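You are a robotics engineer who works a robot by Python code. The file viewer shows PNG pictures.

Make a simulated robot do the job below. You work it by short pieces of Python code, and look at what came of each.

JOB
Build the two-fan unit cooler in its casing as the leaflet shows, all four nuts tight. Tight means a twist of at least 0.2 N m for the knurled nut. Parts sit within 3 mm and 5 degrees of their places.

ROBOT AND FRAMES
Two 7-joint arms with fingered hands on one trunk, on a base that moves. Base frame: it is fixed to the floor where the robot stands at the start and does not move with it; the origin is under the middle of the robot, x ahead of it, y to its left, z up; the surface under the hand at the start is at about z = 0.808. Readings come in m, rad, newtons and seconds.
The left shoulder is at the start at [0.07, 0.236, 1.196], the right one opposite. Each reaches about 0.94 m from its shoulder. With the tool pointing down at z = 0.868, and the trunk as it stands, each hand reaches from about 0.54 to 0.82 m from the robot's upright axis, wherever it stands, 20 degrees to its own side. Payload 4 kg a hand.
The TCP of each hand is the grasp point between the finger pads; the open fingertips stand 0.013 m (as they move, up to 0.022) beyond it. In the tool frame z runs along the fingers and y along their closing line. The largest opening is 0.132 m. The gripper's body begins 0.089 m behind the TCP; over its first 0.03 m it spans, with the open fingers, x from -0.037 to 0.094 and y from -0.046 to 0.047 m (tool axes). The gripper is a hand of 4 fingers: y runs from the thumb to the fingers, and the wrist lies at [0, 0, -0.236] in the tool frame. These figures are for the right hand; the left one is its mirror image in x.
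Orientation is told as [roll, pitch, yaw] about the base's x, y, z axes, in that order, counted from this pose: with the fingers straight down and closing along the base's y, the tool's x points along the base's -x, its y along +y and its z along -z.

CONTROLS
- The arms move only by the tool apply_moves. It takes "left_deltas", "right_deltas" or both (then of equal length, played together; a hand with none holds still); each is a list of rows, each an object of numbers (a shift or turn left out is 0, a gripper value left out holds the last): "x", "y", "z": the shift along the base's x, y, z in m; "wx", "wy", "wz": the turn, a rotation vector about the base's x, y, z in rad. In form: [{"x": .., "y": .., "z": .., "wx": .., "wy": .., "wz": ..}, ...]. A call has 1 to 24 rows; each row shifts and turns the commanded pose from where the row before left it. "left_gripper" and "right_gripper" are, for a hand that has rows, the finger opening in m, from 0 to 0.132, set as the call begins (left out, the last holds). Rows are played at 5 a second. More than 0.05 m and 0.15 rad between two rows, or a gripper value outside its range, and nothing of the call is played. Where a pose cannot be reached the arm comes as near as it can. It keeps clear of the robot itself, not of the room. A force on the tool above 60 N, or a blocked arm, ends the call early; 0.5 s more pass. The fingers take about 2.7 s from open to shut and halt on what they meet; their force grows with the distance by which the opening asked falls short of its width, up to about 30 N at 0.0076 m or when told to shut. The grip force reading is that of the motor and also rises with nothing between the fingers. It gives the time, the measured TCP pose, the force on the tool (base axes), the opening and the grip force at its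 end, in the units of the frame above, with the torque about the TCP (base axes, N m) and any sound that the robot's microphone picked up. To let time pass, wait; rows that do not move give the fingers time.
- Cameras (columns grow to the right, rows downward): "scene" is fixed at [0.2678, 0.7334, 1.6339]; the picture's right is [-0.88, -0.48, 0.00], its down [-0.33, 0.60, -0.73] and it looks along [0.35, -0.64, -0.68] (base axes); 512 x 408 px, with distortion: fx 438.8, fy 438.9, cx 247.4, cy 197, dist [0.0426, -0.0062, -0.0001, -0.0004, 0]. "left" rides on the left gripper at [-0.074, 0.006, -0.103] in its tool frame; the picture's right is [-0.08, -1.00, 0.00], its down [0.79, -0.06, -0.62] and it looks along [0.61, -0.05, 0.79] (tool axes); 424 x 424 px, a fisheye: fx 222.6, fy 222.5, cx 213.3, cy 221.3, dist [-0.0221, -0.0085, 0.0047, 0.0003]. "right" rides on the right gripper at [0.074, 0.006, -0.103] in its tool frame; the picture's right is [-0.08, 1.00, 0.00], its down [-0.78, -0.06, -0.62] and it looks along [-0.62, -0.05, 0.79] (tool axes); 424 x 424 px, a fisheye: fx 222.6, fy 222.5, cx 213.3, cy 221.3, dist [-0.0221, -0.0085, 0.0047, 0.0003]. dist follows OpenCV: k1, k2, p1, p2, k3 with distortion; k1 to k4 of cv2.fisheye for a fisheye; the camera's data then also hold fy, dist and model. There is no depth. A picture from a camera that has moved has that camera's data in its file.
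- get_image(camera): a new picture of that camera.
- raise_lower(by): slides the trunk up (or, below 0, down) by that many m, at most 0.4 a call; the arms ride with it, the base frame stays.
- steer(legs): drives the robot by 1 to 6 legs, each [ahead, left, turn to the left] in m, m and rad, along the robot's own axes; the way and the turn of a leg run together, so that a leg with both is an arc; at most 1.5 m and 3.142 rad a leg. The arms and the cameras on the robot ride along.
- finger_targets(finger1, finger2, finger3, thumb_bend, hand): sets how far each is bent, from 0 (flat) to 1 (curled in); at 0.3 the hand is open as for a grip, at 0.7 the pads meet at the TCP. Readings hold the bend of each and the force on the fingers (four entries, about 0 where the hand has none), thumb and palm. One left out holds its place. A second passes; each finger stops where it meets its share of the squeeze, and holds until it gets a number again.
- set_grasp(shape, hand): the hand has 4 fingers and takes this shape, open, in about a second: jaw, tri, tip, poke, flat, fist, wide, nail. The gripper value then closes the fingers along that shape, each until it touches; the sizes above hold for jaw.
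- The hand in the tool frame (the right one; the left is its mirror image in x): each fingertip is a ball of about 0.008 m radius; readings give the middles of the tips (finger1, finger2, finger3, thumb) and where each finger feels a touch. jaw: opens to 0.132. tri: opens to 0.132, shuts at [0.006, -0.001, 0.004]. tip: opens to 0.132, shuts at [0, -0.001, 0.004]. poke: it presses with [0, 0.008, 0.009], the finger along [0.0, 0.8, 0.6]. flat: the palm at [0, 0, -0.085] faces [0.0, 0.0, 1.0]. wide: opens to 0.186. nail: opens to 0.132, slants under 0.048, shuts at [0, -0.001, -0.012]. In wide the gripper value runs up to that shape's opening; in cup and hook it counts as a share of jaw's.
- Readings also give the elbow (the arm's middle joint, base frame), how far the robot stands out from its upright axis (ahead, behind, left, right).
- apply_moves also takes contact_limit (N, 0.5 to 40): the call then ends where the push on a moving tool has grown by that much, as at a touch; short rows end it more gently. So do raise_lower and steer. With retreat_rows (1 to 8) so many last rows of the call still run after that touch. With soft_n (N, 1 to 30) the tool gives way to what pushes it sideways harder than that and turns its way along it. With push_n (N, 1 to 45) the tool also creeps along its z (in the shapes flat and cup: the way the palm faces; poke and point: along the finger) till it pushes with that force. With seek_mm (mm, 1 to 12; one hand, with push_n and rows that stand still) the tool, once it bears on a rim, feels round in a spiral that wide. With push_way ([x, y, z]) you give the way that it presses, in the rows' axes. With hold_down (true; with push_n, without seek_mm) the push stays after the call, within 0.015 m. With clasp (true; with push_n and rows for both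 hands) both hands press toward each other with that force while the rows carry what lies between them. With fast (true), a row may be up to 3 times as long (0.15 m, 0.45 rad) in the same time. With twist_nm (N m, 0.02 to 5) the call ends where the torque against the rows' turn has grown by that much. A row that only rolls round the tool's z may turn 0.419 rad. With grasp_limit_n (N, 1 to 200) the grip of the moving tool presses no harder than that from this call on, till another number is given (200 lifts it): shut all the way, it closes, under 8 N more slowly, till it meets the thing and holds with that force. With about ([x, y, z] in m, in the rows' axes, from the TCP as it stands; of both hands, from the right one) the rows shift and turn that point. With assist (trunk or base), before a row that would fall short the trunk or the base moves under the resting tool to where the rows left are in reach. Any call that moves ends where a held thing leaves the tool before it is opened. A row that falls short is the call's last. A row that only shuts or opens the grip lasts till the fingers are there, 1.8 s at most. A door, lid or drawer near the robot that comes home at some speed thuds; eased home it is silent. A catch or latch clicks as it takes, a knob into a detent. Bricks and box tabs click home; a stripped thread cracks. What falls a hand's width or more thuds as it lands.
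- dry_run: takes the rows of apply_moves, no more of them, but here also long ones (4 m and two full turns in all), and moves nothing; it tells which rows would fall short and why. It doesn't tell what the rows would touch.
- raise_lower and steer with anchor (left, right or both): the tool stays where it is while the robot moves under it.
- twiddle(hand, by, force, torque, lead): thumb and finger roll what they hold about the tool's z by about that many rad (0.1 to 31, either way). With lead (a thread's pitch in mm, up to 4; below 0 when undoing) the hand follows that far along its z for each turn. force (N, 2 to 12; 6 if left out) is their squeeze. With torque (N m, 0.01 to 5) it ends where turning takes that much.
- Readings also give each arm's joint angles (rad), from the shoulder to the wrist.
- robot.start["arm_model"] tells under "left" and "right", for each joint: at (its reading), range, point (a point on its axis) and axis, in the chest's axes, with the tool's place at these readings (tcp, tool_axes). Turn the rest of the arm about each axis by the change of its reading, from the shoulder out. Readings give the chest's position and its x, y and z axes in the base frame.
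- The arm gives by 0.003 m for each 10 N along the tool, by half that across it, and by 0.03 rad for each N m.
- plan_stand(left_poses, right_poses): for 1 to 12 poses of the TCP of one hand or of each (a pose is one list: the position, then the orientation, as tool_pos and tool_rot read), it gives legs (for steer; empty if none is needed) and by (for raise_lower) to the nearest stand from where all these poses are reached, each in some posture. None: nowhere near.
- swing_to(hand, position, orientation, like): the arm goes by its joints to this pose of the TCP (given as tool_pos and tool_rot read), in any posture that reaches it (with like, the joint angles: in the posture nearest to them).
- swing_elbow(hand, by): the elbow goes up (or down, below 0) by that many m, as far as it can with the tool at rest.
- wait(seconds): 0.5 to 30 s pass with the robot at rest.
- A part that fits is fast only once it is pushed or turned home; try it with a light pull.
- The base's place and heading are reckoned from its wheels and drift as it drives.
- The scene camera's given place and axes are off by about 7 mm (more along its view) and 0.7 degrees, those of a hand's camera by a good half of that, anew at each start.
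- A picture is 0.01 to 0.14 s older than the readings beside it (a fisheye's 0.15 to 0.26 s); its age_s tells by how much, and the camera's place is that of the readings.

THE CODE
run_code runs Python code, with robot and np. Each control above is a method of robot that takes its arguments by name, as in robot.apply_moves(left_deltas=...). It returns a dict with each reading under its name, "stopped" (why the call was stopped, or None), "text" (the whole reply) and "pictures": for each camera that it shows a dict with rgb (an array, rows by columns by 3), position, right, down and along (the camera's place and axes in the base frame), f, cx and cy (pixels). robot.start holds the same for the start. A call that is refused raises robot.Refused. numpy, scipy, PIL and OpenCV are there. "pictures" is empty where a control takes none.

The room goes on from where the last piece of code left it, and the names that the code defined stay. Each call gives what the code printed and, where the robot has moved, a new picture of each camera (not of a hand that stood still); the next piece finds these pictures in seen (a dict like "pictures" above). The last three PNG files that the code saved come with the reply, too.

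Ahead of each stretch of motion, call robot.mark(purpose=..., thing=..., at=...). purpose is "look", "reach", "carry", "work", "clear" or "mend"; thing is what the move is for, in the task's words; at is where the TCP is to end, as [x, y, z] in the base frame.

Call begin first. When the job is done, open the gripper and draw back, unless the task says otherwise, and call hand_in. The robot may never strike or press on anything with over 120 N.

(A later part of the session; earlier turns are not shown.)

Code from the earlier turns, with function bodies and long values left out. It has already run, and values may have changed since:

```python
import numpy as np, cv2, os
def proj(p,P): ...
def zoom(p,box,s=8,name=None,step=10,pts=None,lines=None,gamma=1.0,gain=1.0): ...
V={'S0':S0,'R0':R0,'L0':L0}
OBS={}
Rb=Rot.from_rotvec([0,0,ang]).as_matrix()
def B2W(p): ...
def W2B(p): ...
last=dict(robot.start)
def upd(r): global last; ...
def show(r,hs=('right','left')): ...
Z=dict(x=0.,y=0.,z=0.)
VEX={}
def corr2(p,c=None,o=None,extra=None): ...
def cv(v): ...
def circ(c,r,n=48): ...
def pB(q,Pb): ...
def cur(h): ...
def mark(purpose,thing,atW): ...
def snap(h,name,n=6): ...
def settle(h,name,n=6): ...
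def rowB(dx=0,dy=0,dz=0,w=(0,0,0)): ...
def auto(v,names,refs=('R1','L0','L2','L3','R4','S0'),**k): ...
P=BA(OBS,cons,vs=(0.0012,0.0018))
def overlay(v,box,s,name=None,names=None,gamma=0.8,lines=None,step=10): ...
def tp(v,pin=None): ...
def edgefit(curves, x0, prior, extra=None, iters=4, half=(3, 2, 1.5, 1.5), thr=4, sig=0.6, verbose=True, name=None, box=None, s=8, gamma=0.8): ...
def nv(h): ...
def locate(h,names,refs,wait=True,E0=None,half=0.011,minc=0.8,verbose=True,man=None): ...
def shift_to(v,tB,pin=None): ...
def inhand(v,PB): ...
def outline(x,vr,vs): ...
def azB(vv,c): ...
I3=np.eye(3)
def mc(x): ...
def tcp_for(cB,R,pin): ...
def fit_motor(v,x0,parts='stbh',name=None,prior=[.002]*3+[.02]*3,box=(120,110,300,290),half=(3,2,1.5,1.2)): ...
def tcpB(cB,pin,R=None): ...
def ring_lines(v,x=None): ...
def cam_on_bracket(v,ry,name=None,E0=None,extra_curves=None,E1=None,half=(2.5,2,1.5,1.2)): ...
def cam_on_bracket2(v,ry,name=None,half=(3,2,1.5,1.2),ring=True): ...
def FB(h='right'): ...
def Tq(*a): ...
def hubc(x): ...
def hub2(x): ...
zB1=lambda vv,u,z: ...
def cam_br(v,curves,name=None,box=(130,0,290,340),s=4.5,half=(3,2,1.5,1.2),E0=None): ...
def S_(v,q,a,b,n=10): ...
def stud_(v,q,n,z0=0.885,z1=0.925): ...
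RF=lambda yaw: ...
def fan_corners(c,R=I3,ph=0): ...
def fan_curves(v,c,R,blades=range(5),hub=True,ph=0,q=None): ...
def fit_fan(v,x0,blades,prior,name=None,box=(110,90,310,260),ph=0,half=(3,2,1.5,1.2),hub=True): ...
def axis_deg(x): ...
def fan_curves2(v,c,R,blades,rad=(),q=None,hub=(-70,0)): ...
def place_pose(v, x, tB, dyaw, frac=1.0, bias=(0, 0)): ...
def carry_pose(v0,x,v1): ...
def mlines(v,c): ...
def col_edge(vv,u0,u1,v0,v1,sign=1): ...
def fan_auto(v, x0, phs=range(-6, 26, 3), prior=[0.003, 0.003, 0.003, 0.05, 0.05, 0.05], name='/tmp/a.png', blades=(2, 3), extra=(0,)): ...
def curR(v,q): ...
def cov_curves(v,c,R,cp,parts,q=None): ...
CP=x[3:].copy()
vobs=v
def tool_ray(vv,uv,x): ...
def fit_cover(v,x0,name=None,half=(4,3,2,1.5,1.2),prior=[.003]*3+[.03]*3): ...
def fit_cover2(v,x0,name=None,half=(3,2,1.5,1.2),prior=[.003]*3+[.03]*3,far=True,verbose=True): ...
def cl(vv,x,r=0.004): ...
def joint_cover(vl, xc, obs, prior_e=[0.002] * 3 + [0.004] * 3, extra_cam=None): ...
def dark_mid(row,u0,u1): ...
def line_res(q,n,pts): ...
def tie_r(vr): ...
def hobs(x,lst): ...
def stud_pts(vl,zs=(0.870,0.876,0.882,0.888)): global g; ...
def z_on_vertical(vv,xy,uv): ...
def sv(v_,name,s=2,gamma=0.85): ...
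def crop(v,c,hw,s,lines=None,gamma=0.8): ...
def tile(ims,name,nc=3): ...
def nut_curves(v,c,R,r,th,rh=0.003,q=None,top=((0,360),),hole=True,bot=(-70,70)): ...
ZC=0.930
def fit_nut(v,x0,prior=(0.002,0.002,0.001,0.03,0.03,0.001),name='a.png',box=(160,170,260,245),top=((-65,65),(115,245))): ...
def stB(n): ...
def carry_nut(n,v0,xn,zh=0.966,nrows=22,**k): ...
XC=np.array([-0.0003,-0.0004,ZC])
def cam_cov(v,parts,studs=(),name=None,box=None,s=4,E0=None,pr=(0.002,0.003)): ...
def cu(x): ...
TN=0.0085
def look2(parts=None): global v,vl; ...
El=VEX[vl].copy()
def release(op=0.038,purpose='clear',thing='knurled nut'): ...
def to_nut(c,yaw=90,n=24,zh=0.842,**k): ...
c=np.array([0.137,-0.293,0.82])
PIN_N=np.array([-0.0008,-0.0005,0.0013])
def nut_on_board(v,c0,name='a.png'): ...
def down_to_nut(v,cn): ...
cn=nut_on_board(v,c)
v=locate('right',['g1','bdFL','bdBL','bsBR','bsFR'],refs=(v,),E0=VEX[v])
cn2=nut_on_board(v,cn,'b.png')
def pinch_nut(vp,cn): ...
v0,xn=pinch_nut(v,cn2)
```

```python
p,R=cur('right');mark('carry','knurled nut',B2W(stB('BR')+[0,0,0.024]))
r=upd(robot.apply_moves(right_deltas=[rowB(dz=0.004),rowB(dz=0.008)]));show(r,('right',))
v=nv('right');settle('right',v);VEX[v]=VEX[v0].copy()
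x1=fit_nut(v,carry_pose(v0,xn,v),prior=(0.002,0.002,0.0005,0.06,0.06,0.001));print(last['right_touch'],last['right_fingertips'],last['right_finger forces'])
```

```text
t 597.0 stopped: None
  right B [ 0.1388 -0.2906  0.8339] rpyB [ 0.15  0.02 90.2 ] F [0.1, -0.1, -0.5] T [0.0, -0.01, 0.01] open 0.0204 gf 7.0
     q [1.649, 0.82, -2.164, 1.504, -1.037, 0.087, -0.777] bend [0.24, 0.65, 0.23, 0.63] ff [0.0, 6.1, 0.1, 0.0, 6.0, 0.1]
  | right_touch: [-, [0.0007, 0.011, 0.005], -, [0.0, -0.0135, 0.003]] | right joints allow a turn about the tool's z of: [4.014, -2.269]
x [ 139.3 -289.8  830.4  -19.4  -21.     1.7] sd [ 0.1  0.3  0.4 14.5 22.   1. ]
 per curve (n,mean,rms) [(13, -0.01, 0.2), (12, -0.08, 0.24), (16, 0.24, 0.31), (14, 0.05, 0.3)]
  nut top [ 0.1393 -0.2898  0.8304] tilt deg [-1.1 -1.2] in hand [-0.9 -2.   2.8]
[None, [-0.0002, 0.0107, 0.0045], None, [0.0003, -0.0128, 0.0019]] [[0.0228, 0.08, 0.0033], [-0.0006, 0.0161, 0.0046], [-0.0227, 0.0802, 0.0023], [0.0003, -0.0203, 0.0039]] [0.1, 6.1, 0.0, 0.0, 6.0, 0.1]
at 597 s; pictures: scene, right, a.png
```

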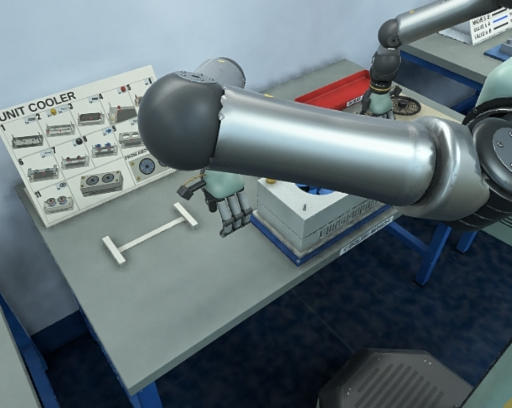

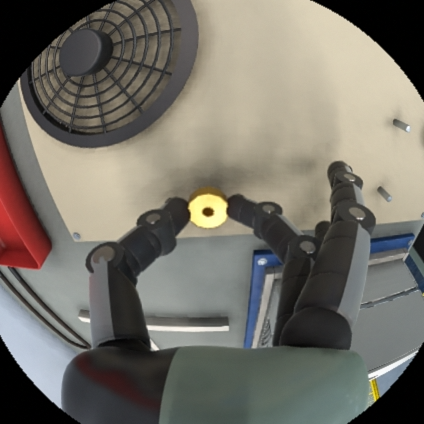

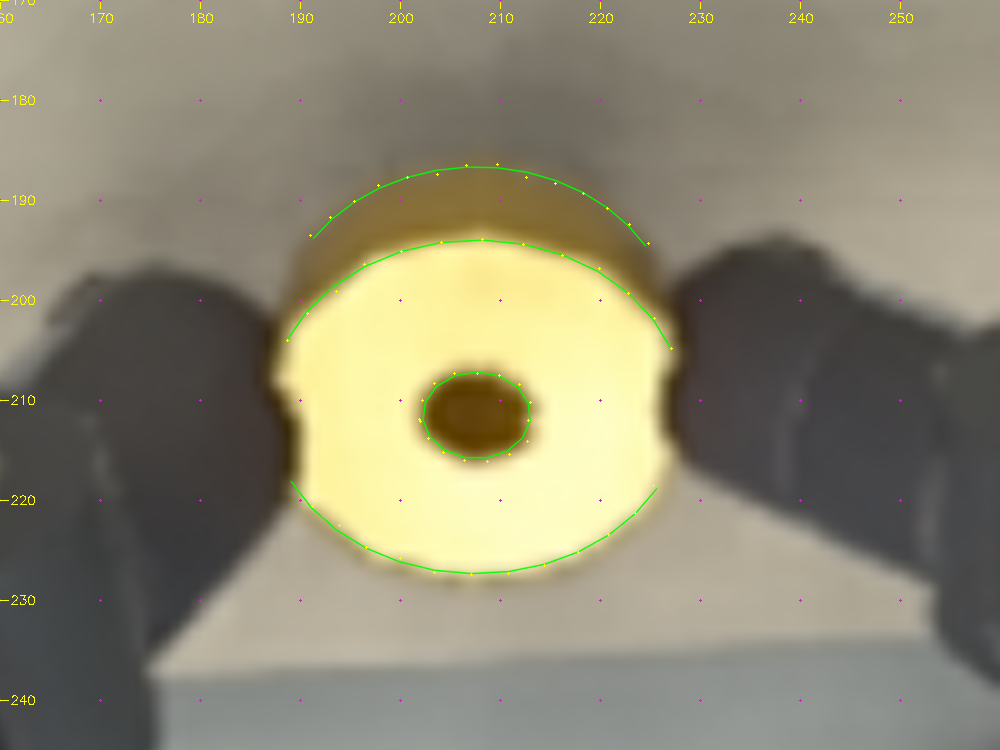

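```python
v0=v;xn=x1
r=carry_nut('BR',v0,xn,nrows=12)
v=nv('right');settle('right',v);VEX[v]=VEX['R73'].copy()
cam_cov(v,[('side',1,-0.195,-0.17),('side',1,-0.12,0.05),('end',-1,-0.02,0.045),('end',-1,0.072,0.083),('hole',-1,100,340,30)],name='a.png',box=(130,130,400,345),s=4)
tp(v)
x=fit_nut(v,carry_pose(v0,xn,v),prior=(0.002,0.002,0.0003,0.03,0.03,0.001),name='b.png',box=(160,160,260,245));print(x[:3]-stB('BR'))
print(pB(cv(v),np.array([[*stB('BR')[:2],ZC]])))
```

```text
(12, np.float64(0.0297), np.float64(0.001))
t 600.2 stopped: None
  right B [ 0.0572 -0.1807  0.9691] rpyB [ 0.18  0.01 90.19] F [-0.6, -0.8, 0.0] T [0.01, 0.01, -0.04] open 0.0199 gf 7.6
     q [1.922, 0.791, -2.056, 2.002, -1.258, 0.126, -0.297] bend [0.24, 0.65, 0.24, 0.63] ff [0.0, 5.9, 0.0, 0.0, 5.9, 0.0]
  | right_touch: [-, [0.0004, 0.0115, 0.0051], -, [-0.0007, -0.0126, 0.0026]] | right joints allow a turn about the tool's z of: [3.316, -2.793]
x [-1.9 -0.   0.8 -0.9  0.5 -0.6] sd [0.6 0.4 0.7 2.7 3.4 1.4]
 per curve (n,mean,rms) [(11, -0.11, 0.21), (12, 0.16, 0.27), (12, 0.1, 0.37), (12, -0.17, 0.28), (18, 0.19, 0.58)]
R119 pinch B [ 0.0564 -0.1824  0.9652] rpy [ 0.22  0.01 90.17]
x [  57.6 -180.9  967.   -29.1  -22.1    2.7] sd [ 0.1  0.2  0.3 13.2 18.3  1. ]
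 per curve (n,mean,rms) [(13, -0.01, 0.18), (12, -0.09, 0.31), (16, 0.18, 0.32), (14, 0.17, 0.27)]
  nut top [ 0.0576 -0.1809  0.967 ] tilt deg [-1.7 -1.3] in hand [-0.8 -2.   2.7]
[-0.0028 -0.002   0.0222]
[[204.9507 185.48  ]]
at 601 s; pictures: scene, right, a.png, b.png
```

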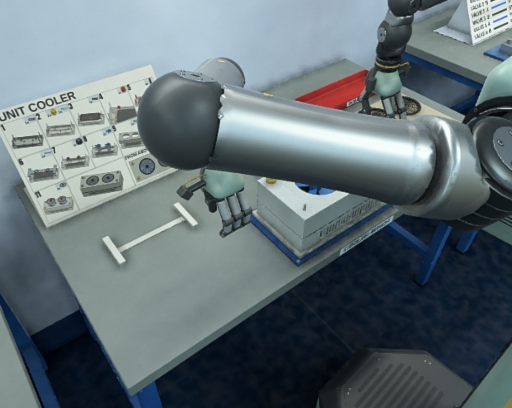

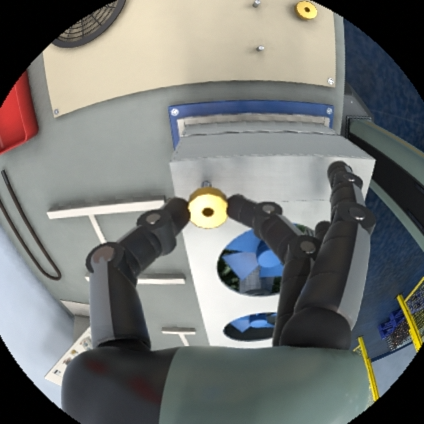

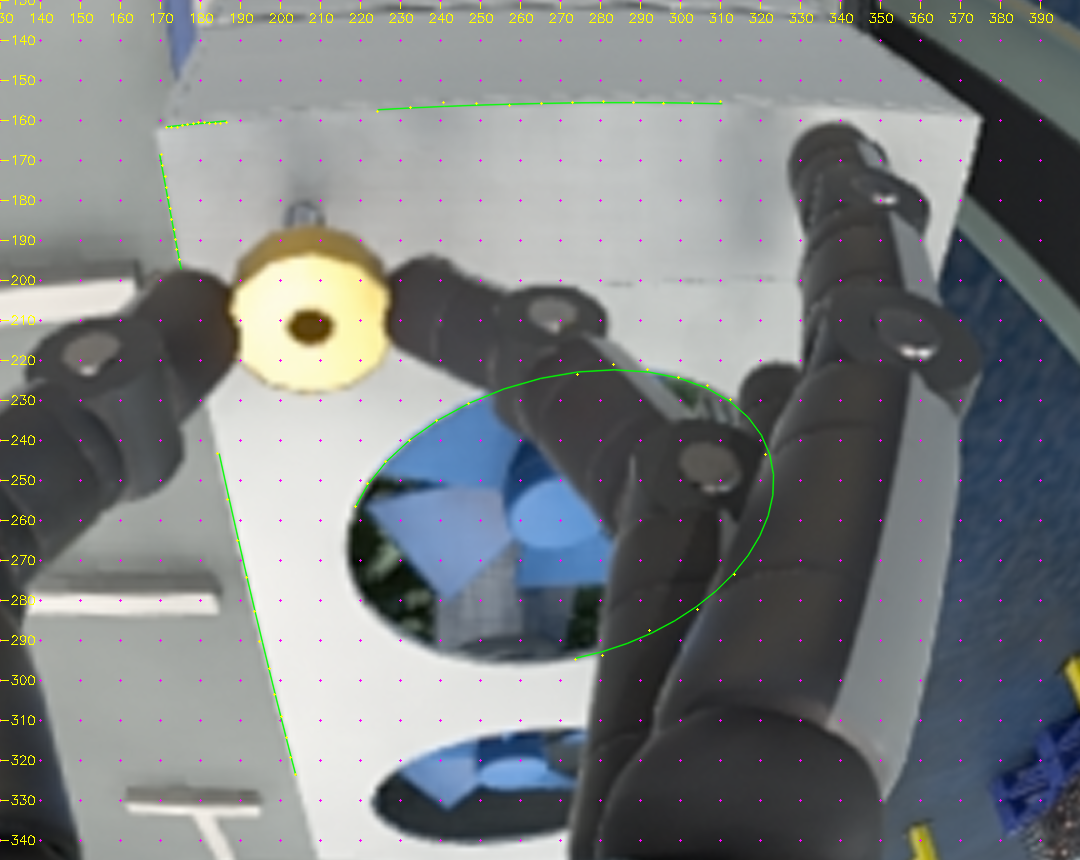

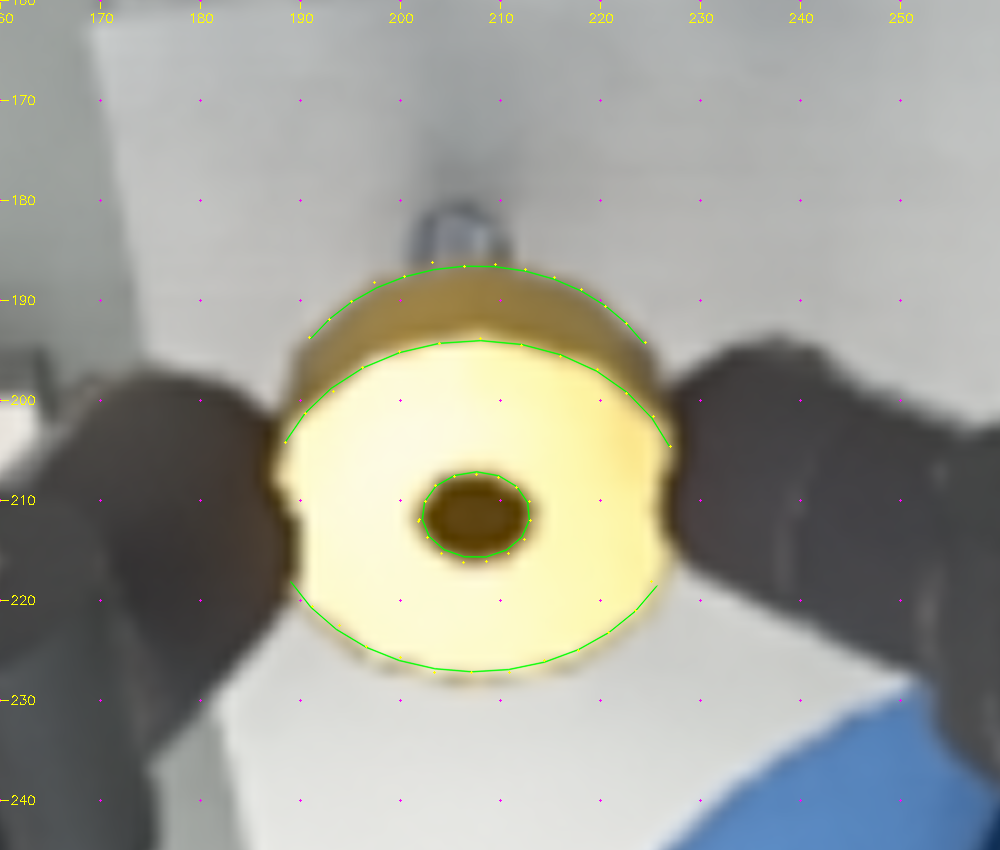

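```python
def lower_nut(dx,dy,ztop):
    tot=ztop-0.9445
    p,R=cur('right');mark('carry','knurled nut',p+Rb@np.array([dx,dy,-tot]))
    rows=[rowB(dx*0.7,dy*0.7,-0.002),rowB(dx*0.3,dy*0.3,-0.003),rowB(dz=-0.003)]+[rowB(dz=-0.0015)]*3+[rowB(dz=-0.002)]*3
    rem=tot-0.0185;n=int(np.ceil(rem/0.001));rows+=[rowB(dz=-rem/n)]*n
    r=upd(robot.apply_moves(right_deltas=rows,contact_limit=2.5));show(r,('right',));print('went',(W2B(cur('right')[0])-W2B(p)).round(4))
def lookr(name='a.png',box=(160,160,260,245)):
    global v
    vp=v;v=nv('right');settle('right',v);VEX[v]=VEX[vp].copy()
    print(FB(),last['right_torque'],last['right_finger forces']);zoom(V[v],box,10,name)
lower_nut(0.0024,0.0016,x[2]);lookr()
```

```text
t 602.5 stopped: stopped in row 6 (right hand): the force on the tool changed by as much as was asked; the commanded pose now lies on the row's line, as far along as the tool got
  right B [ 0.0609 -0.1788  0.9583] rpyB [ 0.07  0.04 90.14] F [-0.3, 0.1, 0.7] T [0.03, -0.01, 0.01] open 0.0204 gf 7.0
     q [1.899, 0.782, -2.061, 1.981, -1.244, 0.112, -0.309] bend [0.24, 0.65, 0.24, 0.63] ff [0.1, 6.2, 0.1, 0.1, 6.4, 0.1]
  | right_touch: [-, [0.0001, 0.0102, 0.0052], -, [0.0008, -0.0139, 0.0027]] | right joints allow a turn about the tool's z of: [3.316, -2.793] | stopped in row 6 (right hand): the force on the tool changed by as much as was asked; the commanded pose now lies on the row's line, as far along as the tool got
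went [ 0.0037  0.002  -0.0106]
[ 0.28 -0.09  0.83] [0.02, 0.0, 0.02] [0.0, 6.3, 0.1, 0.0, 6.3, 0.0]
at 603 s; pictures: scene, right, a.png
```

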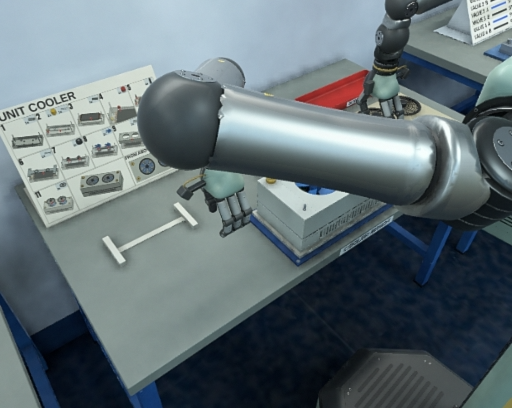

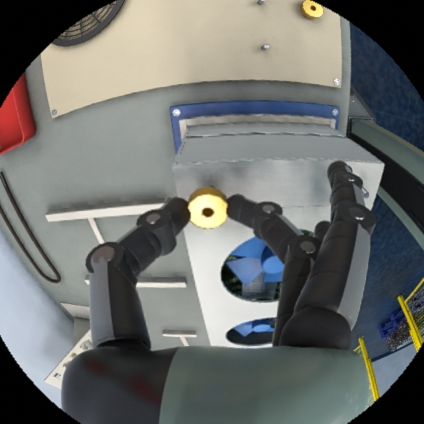

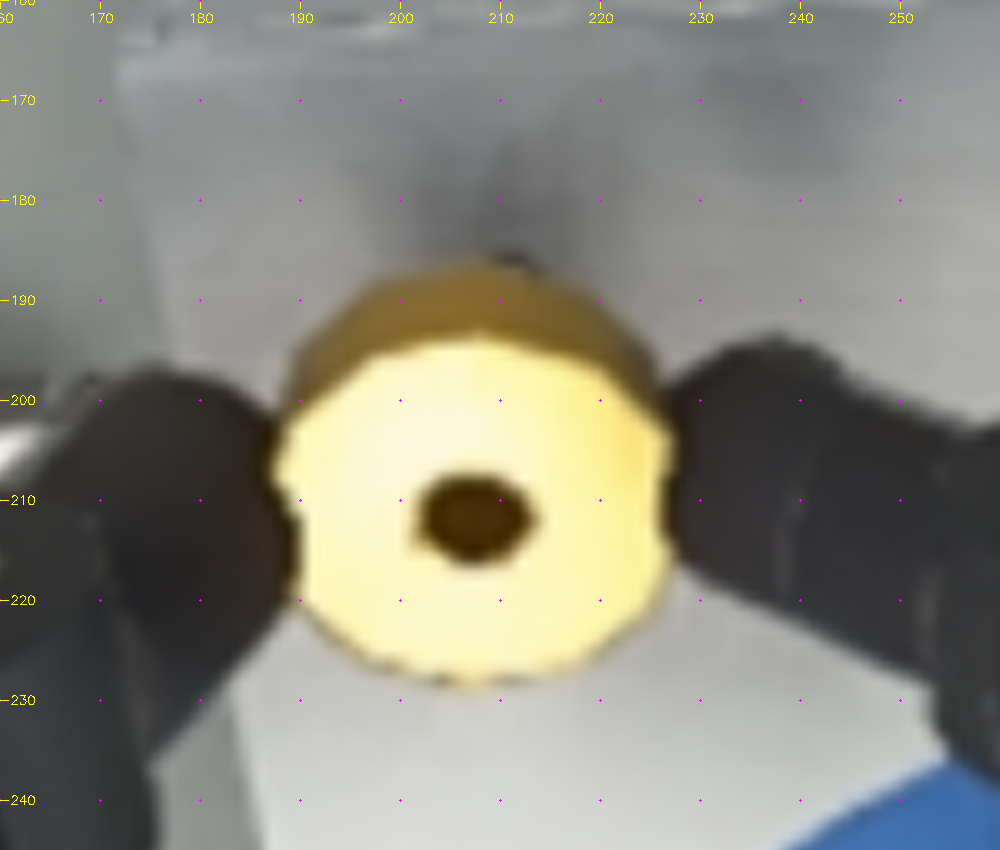

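```python
PR=[('side',1,-0.195,-0.175),('side',1,-0.12,0.05),('end',-1,-0.02,0.045),('end',-1,0.072,0.083),('hole',-1,-60,60,14),('hole',-1,290,330,6),('hole',1,-70,40,12)]
cam_cov(v,PR,name='a.png',box=(130,130,400,345),s=4)
tp(v)
x2=fit_nut(v,carry_pose(v0,xn,v),prior=(0.002,0.002,0.0003,0.03,0.03,0.001),name='b.png',box=(160,160,260,245));print(x2[:3]-stB('BR'))
print(pB(cv(v),np.array([[*stB('BR')[:2],ZC]])))
```

```text
x [-1.3  0.4  1.  -1.5 -0.6  1.1] sd [0.5 0.3 0.6 2.3 2.9 1.3]
 per curve (n,mean,rms) [(12, -0.07, 0.4), (12, 0.21, 0.28), (8, -0.35, 0.57), (11, 0.3, 0.56), (14, 0.03, 0.16), (5, 0.04, 0.15), (12, -0.3, 0.35)]
R120 pinch B [ 0.0604 -0.1799  0.9547] rpy [-0.    0.11 90.2 ]
x [  61.7 -178.3  956.5  -22.   -17.4    3.3] sd [ 0.1  0.2  0.3 13.  18.3  1. ]
 per curve (n,mean,rms) [(13, 0.0, 0.21), (12, -0.03, 0.23), (16, 0.2, 0.28), (14, 0.13, 0.27)]
  nut top [ 0.0617 -0.1783  0.9565] tilt deg [-1.3 -1. ] in hand [-0.9 -2.1  2.7]
[0.0013 0.0006 0.0117]
[[210.0314 189.2617]]
at 603 s; pictures: a.png, b.png
```

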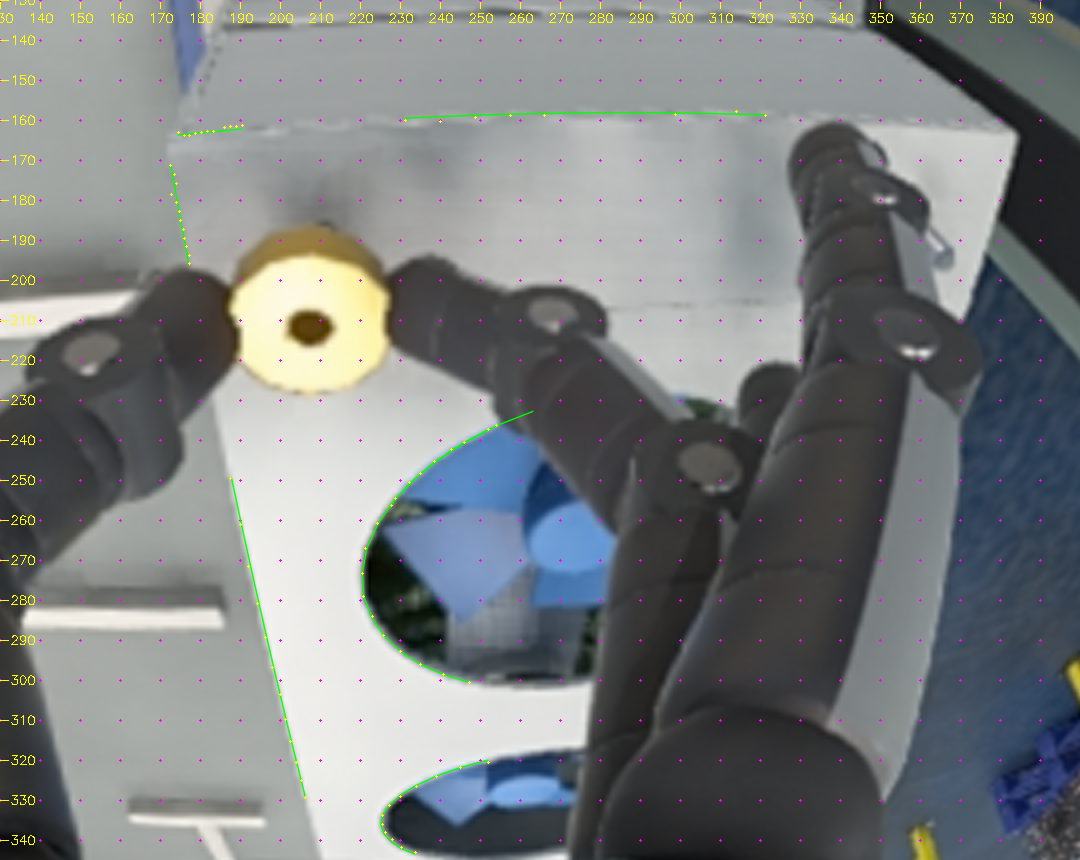

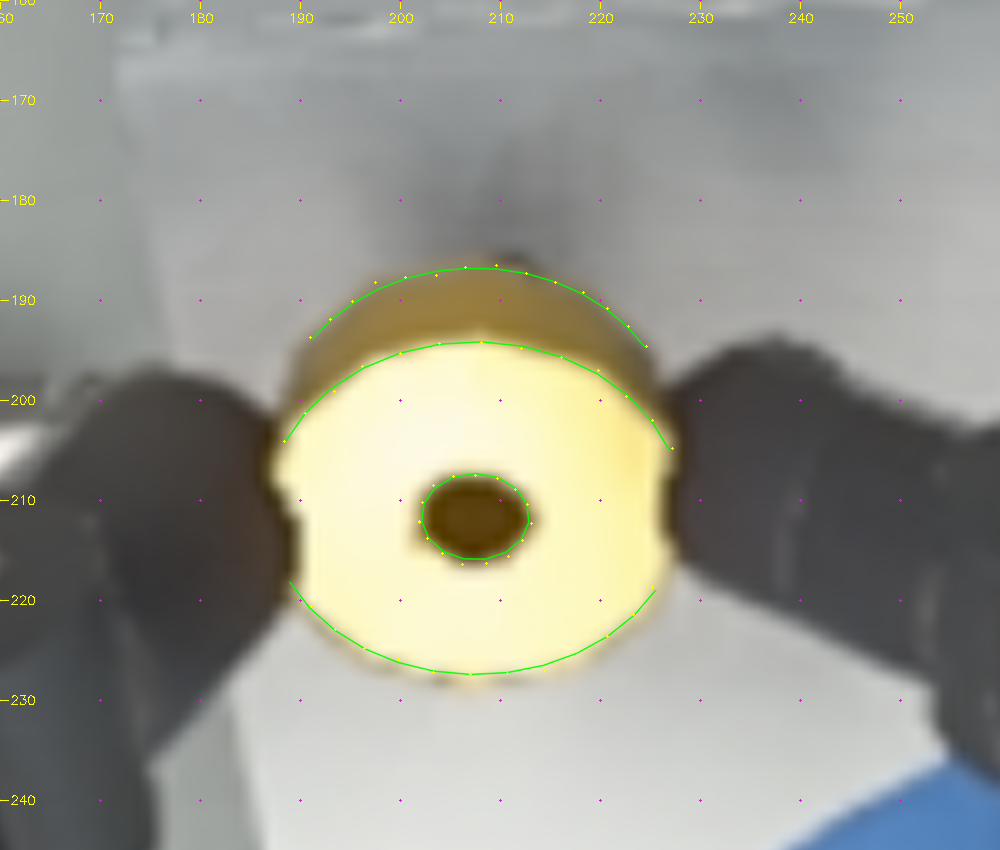

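```python
p,R=cur('right')
rows=[rowB(-0.0014,-0.0006,0.0002),rowB(dz=-0.0005)]+[rowB(dz=-0.001)]*2+[rowB(dz=-0.002)]*3+[rowB(dz=-0.001)]*4
r=upd(robot.apply_moves(right_deltas=rows,contact_limit=2.5));show(r,('right',));print('went',(W2B(cur('right')[0])-W2B(p)).round(4))
lookr()
```

```text
t 604.5 stopped: stopped in row 5 (right hand): the force on the tool changed by as much as was asked; the commanded pose now lies on the row's line, as far along as the tool got
  right B [ 0.0611 -0.1791  0.9582] rpyB [ 0.07 -0.06 90.12] F [-1.1, 0.6, 0.2] T [-0.01, 0.01, 0.01] open 0.0204 gf 6.7
     q [1.899, 0.784, -2.061, 1.983, -1.246, 0.11, -0.309] bend [0.24, 0.65, 0.24, 0.63] ff [0.1, 6.8, 0.1, 0.0, 6.5, 0.0]
  | right_touch: [-, [-0.0001, 0.0106, 0.0058], -, [0.0001, -0.0143, 0.0033]] | right joints allow a turn about the tool's z of: [3.316, -2.793] | stopped in row 5 (right hand): the force on the tool changed by as much as was asked; the commanded pose now lies on the row's line, as far along as the tool got
went [ 0.0002 -0.0002 -0.0001]
[ 0.27 -0.22  1.17] [0.01, -0.03, -0.01] [0.0, 6.8, 0.1, 0.0, 6.6, 0.1]
at 605 s; pictures: scene, a.png
```

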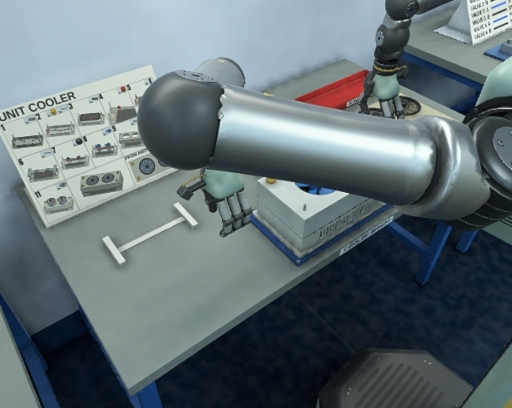

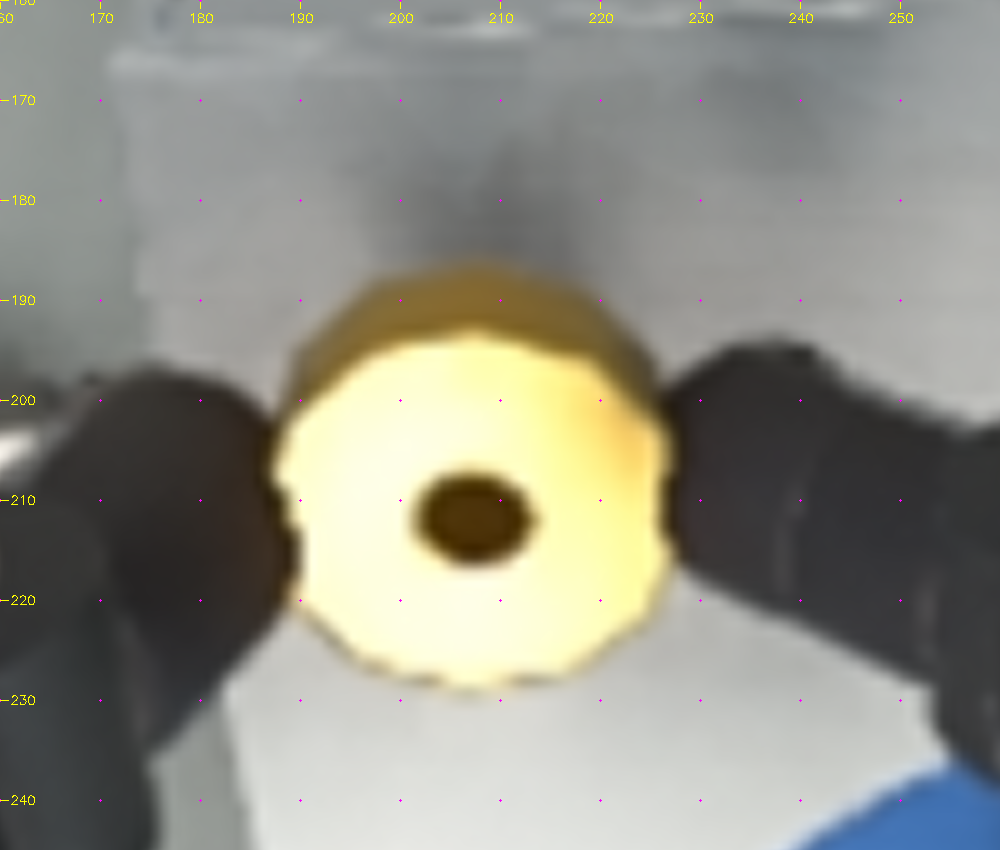

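```python
def where(n,parts,nm='b.png'):
    cam_cov(v,parts);x=fit_nut(v,carry_pose(v0,xn,v),prior=(0.002,0.002,0.0003,0.03,0.03,0.001),name=nm,box=(160,160,260,245));print('  off',((x[:3]-stB(n))*1000).round(1),'foot px',pB(cv(v),np.array([[*stB(n)[:2],ZC]])).round(1));return x
x=where('BR',PR)
p,R=cur('right')
r=upd(robot.apply_moves(right_deltas=[rowB(-0.0004,0,0.001),rowB(-0.0013,-0.0003,0.0002)]));show(r,('right',));print('went',(W2B(cur('right')[0])-W2B(p)).round(4))
lookr();x=where('BR',PR)
```

```text
x [-2.9 -0.5  1.6 -2.5  0.5 -0.2] sd [0.5 0.3 0.6 2.4 2.9 1.4]
 per curve (n,mean,rms) [(11, -0.03, 0.54), (12, 0.26, 0.29), (11, -0.1, 0.64), (12, 0.1, 0.78), (14, -0.11, 0.33), (5, 0.1, 0.16), (12, -0.32, 0.35)]
x [  60.9 -180.   956.9    7.7  -12.9    1.8] sd [ 0.1  0.2  0.3 15.  19.3  1. ]
 per curve (n,mean,rms) [(13, 0.02, 0.25), (12, 0.03, 0.34), (16, 0.27, 0.34), (14, 0.15, 0.31)]
  nut top [ 0.0609 -0.18    0.9569] tilt deg [ 0.4 -0.7] in hand [-0.9 -2.2  2.7]
  off [ 0.5 -1.1 12.2] foot px [[209.  191.1]]
t 605.7 stopped: None
  right B [ 0.0588 -0.181   0.9604] rpyB [ 0.11 -0.09 90.11] F [0.4, 0.9, 0.1] T [0.0, -0.04, 0.02] open 0.0204 gf 7.3
     q [1.901, 0.791, -2.059, 1.991, -1.25, 0.11, -0.305] bend [0.24, 0.65, 0.24, 0.63] ff [0.0, 6.5, 0.1, 0.0, 6.5, 0.0]
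  | right_touch: [-, [0.0003, 0.0098, 0.0047], -, [0.0, -0.0142, 0.0035]] | right joints allow a turn about the tool's z of: [3.316, -2.793]
went [-0.0024 -0.0019  0.0022]
[ 0.04  0.62 -0.38] [0.0, 0.03, 0.0] [0.0, 6.6, 0.0, 0.0, 6.5, 0.1]
x [-1.7  0.7  0.6 -3.9  1.1 -0. ] sd [0.5 0.3 0.6 2.4 2.7 1.3]
 per curve (n,mean,rms) [(11, -0.11, 0.37), (12, 0.3, 0.34), (10, -0.04, 0.75), (12, -0.03, 0.52), (14, -0.03, 0.19), (6, 0.02, 0.07), (12, -0.28, 0.31)]
x [  59.5 -180.6  958.1  -16.2  -14.1    1.3] sd [ 0.1  0.2  0.3 13.  18.4  1. ]
 per curve (n,mean,rms) [(13, 0.01, 0.18), (12, -0.04, 0.21), (16, 0.2, 0.28), (14, 0.08, 0.29)]
  nut top [ 0.0595 -0.1806  0.9581] tilt deg [-0.9 -0.8] in hand [-0.9 -2.2  2.8]
  off [-0.9 -1.7 13.4] foot px [[207. 191.]]
at 606 s; pictures: scene, a.png, b.png
```

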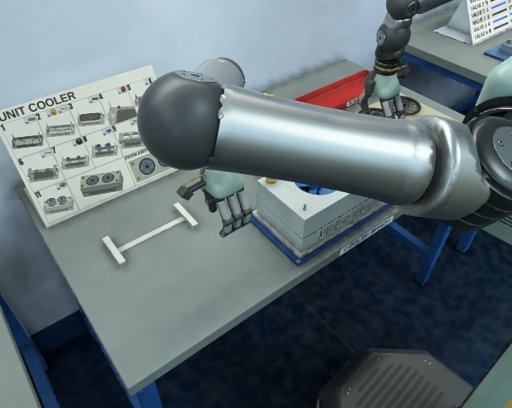

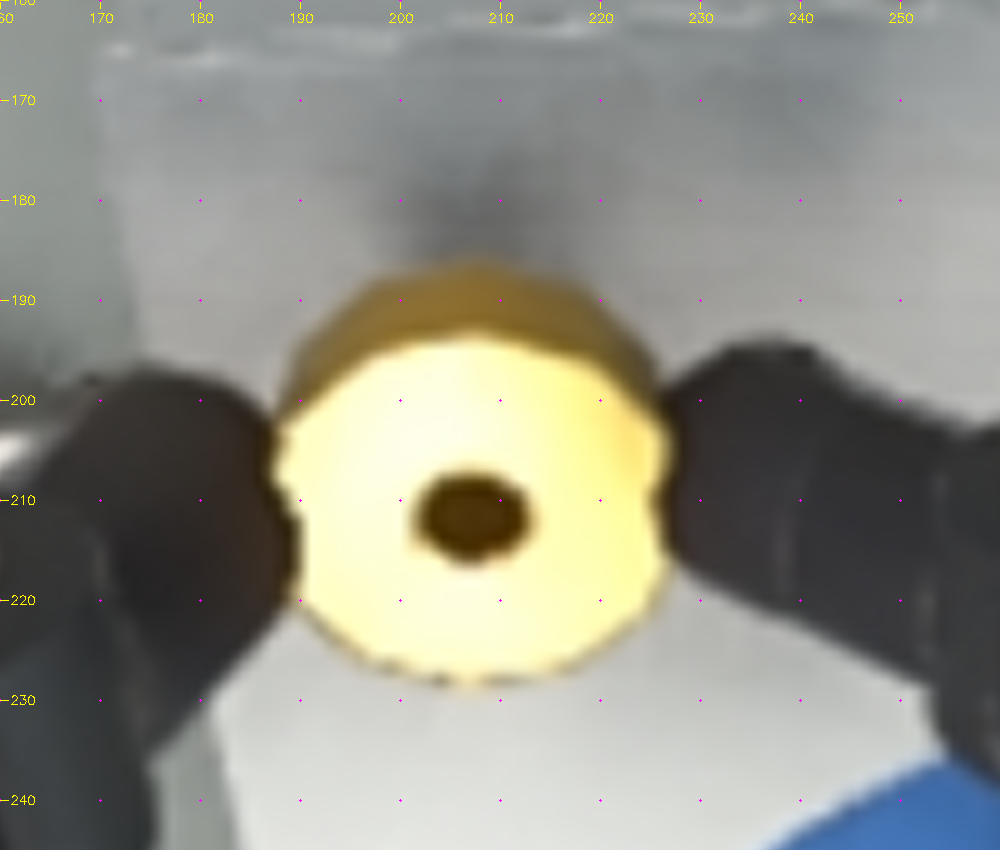

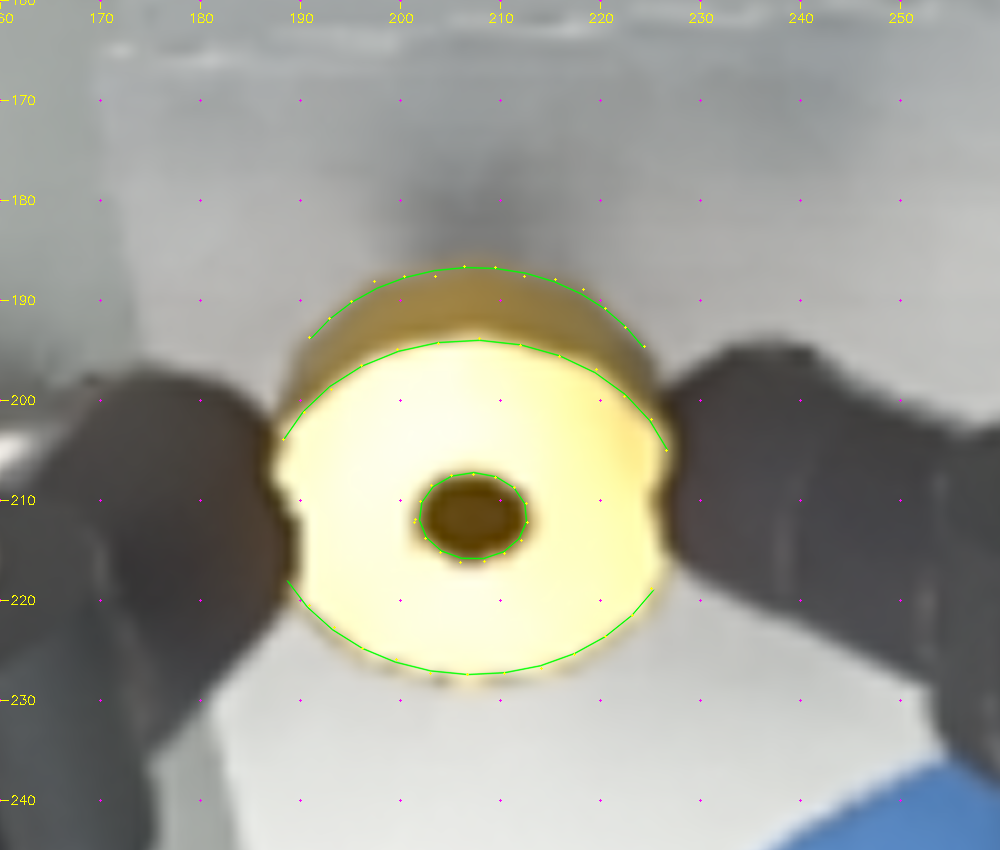

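```python
vh='R119'
PR2=[('side',1,-0.195,-0.175),('side',1,-0.12,0.05),('side',-1,-0.197,-0.175),('hole',-1,-60,60,14),('hole',-1,290,330,6),('hole',1,-70,40,12)]
def cam_all(v,parts,o,E0=None,name=None,box=None,s=4):
    X=np.array([P[n] for n in o]);uv=np.array([o[n] for n in o],float);E0=VEX[v].copy() if E0 is None else E0
    ex=lambda e:((proj(corr2(V[v],extra=e),X)-uv)/0.3).ravel()
    VEX[v]=edgefit(lambda e:cov_curves(v,XC,I3,CP,parts,q=corr2(V[v],extra=e)),E0,[0.002]*3+[0.003]*3,extra=ex,half=(2.5,1.5,1.2,1.2),thr=3,name=name,box={v:box} if box else None,s=s,verbose=False)
    print(v,'pts res',{n:(proj(cv(v),P[n])[0]-o[n]).round(1).tolist() for n in o});OBS[v]=dict(o)
names=['n2','bdFL','bdBL','bsBR','bsFR']
o=auto(vh,names,refs=(vobs,'R104','R71','R115'),half=0.011,minc=0.75);print(o)
cam_all(vh,PR2,o,E0=VEX['R73'].copy(),name='a.png',box=(30,0,400,345),s=3);tp(vh)
zoom(V[vh],(192,172,222,196),30,'b.png',lines=[pB(cv(vh),circ([*stB('BR')[:2],ZC],0.003,24)),pB(cv(vh),circ([*stB('BR')[:2],ZC],0.004,24))])
for vv in('R120','R121','R122'):
    o2=auto(vv,list(o),refs=(vh,),half=0.011,minc=0.75);cam_all(vv,PR2,o2,E0=VEX[vh].copy());
    x=fit_nut(vv,carry_pose(v0,xn,vv),prior=(0.002,0.002,0.0002,0.01,0.01,0.001),name=None);print('   OFF',((x[:3]-stB('BR'))*1000).round(1))
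```

```text
{'n2': (np.float64(306.7379376556843), np.float64(9.340199174819958)), 'bdBL': (np.float64(55.82602433841845), np.float64(111.037165042397)), 'bsBR': (np.float64(174.07911935796514), np.float64(111.17189176044404))}
R119 pts res {'n2': [-0.2, 0.3], 'bdBL': [-0.1, 0.1], 'bsBR': [0.3, -0.2]}
R119 pinch B [ 0.0567 -0.1807  0.964 ] rpy [ 0.22  0.01 90.14]
R120 pts res {'n2': [-0.1, 0.1], 'bdBL': [0.0, 0.0], 'bsBR': [0.3, -0.1]}
x [  61.7 -178.2  956.3  -20.3  -16.7    2.2] sd [0.1 0.1 0.2 8.2 9.2 1. ]
 per curve (n,mean,rms) [(13, -0.0, 0.19), (12, -0.05, 0.23), (16, 0.22, 0.31), (14, 0.14, 0.27)]
  nut top [ 0.0617 -0.1782  0.9563] tilt deg [-1.2 -1. ] in hand [-1.  -2.1  2.8]
   OFF [ 1.3  0.7 11.6]
R121 pts res {'n2': [-0.1, 0.0], 'bdBL': [-0.1, 0.1], 'bsBR': [0.3, -0.1]}
x [  61.1 -178.8  956.    -5.6  -17.3    1.8] sd [ 0.1  0.2  0.2 12.3  9.3  1. ]
 per curve (n,mean,rms) [(13, 0.12, 0.28), (12, 0.15, 0.38), (16, 0.28, 0.35), (14, 0.13, 0.27)]
  nut top [ 0.0611 -0.1788  0.956 ] tilt deg [-0.3 -1. ] in hand [-1.  -2.2  2.7]
   OFF [ 0.7  0.1 11.3]
R122 pts res {'n2': [-0.1, 0.2], 'bdBL': [-0.1, 0.1], 'bsBR': [0.4, -0.3]}
x [  59.7 -179.8  957.3  -16.5  -17.4    1.5] sd [0.1 0.1 0.2 8.2 9.2 1. ]
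 per curve (n,mean,rms) [(13, 0.01, 0.17), (12, -0.03, 0.22), (16, 0.19, 0.27), (14, 0.09, 0.3)]
  nut top [ 0.0597 -0.1798  0.9573] tilt deg [-0.9 -1. ] in hand [-0.9 -2.2  2.8]
   OFF [-0.7 -0.9 12.6]
at 606 s; pictures: a.png, b.png
```

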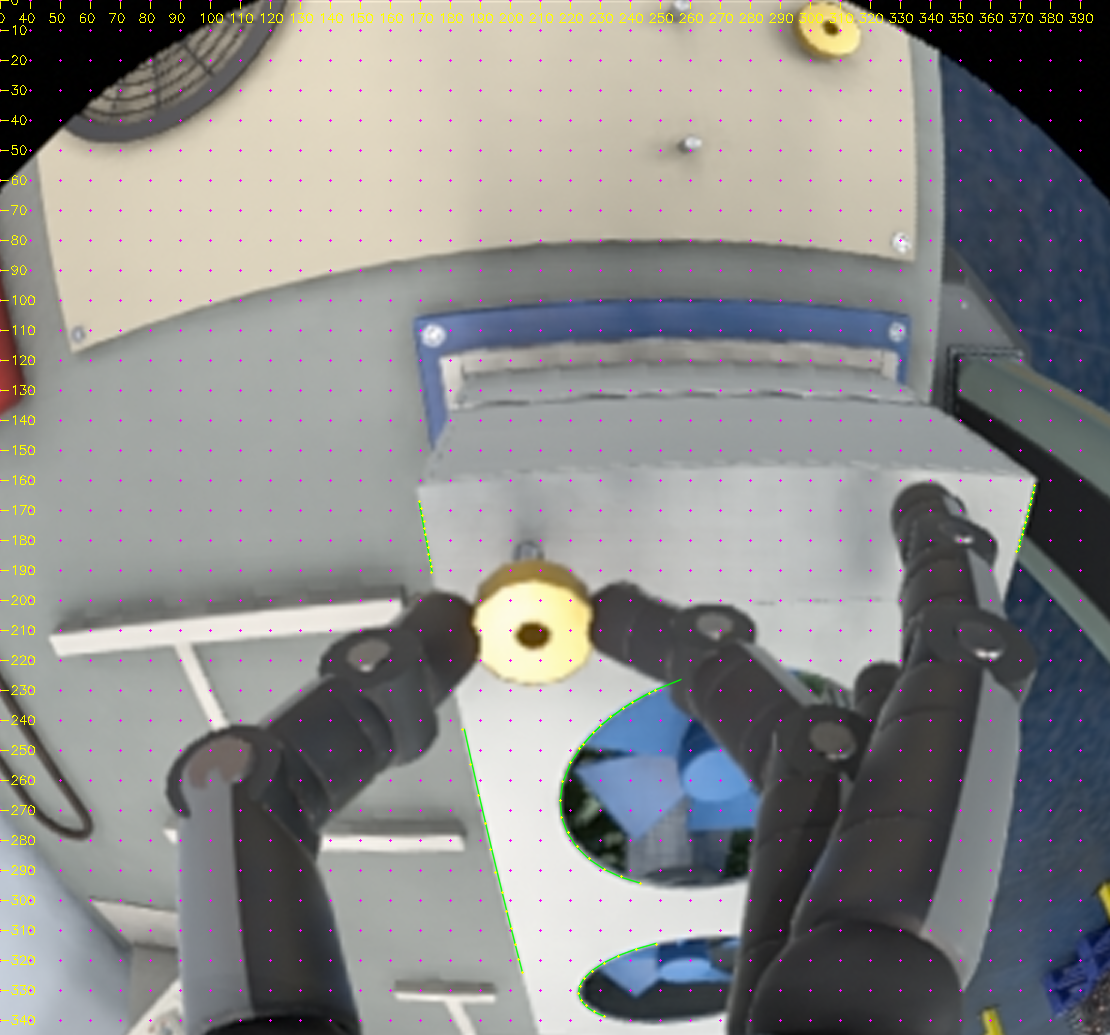

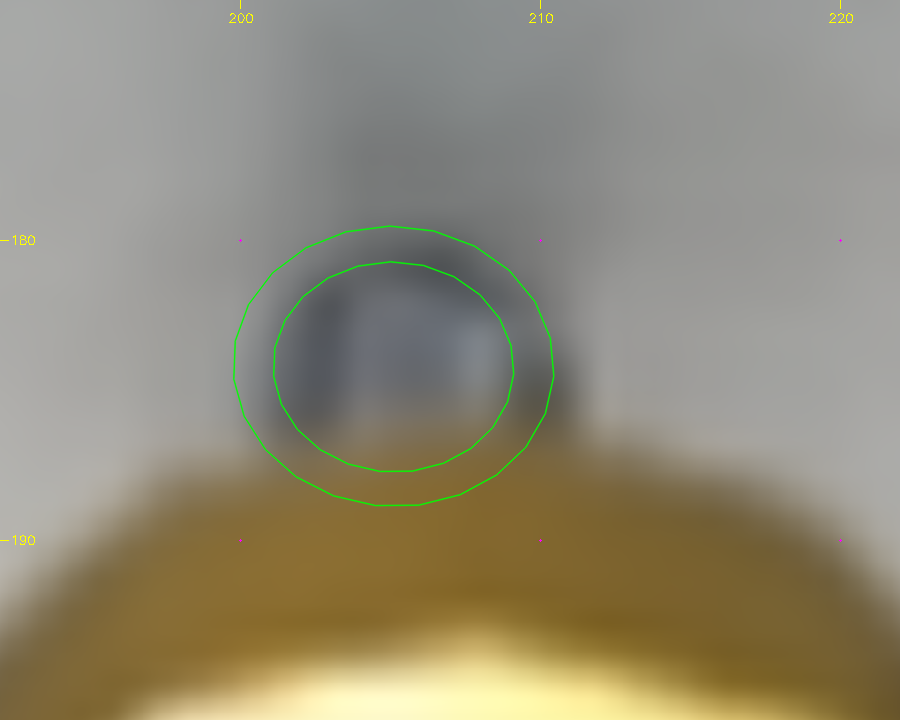

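```python
p,R=cur('right')
rows=[rowB(0.0002,0.001,-0.0003),rowB(dz=-0.0007)]+[rowB(dz=-0.001)]*2+[rowB(dz=-0.002)]*3+[rowB(dz=-0.001)]*5
r=upd(robot.apply_moves(right_deltas=rows,contact_limit=4));show(r,('right',));print('went',(W2B(cur('right')[0])-W2B(p)).round(4))
lookr()
def where2(n,vh,parts):
    o2=auto(v,list(OBS[vh]),refs=(vh,),half=0.011,minc=0.7);cam_all(v,parts,o2,E0=VEX[vh].copy())
    x=fit_nut(v,carry_pose(v0,xn,v),prior=(0.002,0.002,0.0002,0.01,0.01,0.001),name=None);print('   OFF',((x[:3]-stB(n))*1000).round(1));return x
x=where2('BR',vh,PR2)
```

```text
t 608.9 stopped: None
  right B [ 0.0607 -0.1782  0.9463] rpyB [ 0.03  0.   90.08] F [2.4, -0.2, 1.3] T [0.04, 0.0, 0.01] open 0.0211 gf 7.4
     q [1.871, 0.78, -2.065, 1.977, -1.229, 0.084, -0.309] bend [0.26, 0.65, 0.26, 0.62] ff [0.1, 5.8, 0.0, 0.0, 8.3, 0.1]
  | right_touch: [-, [-0.0002, 0.0094, 0.005], -, [0.0003, -0.0137, 0.0029]] | right joints allow a turn about the tool's z of: [3.316, -2.793]
went [ 0.0016  0.0028 -0.0142]
[2.82 1.9  1.14] [0.02, 0.0, -0.01] [0.0, 5.6, 0.1, 0.1, 8.2, 0.0]
R123 pts res {'bdBL': [-0.0, 0.4], 'bsBR': [0.2, -0.3]}
x [  60.5 -176.7  943.5  -14.9  -20.     1.4] sd [0.1 0.2 0.2 8.8 9.3 1. ]
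 per curve (n,mean,rms) [(13, -0.01, 0.24), (12, 0.16, 0.32), (14, 0.33, 0.38), (14, 0.22, 0.44)]
  nut top [ 0.0605 -0.1767  0.9435] tilt deg [-0.9 -1.1] in hand [-1.6 -2.6  2.7]
   OFF [ 0.1  2.2 -1.3]
at 609 s; pictures: scene, right, a.png
```

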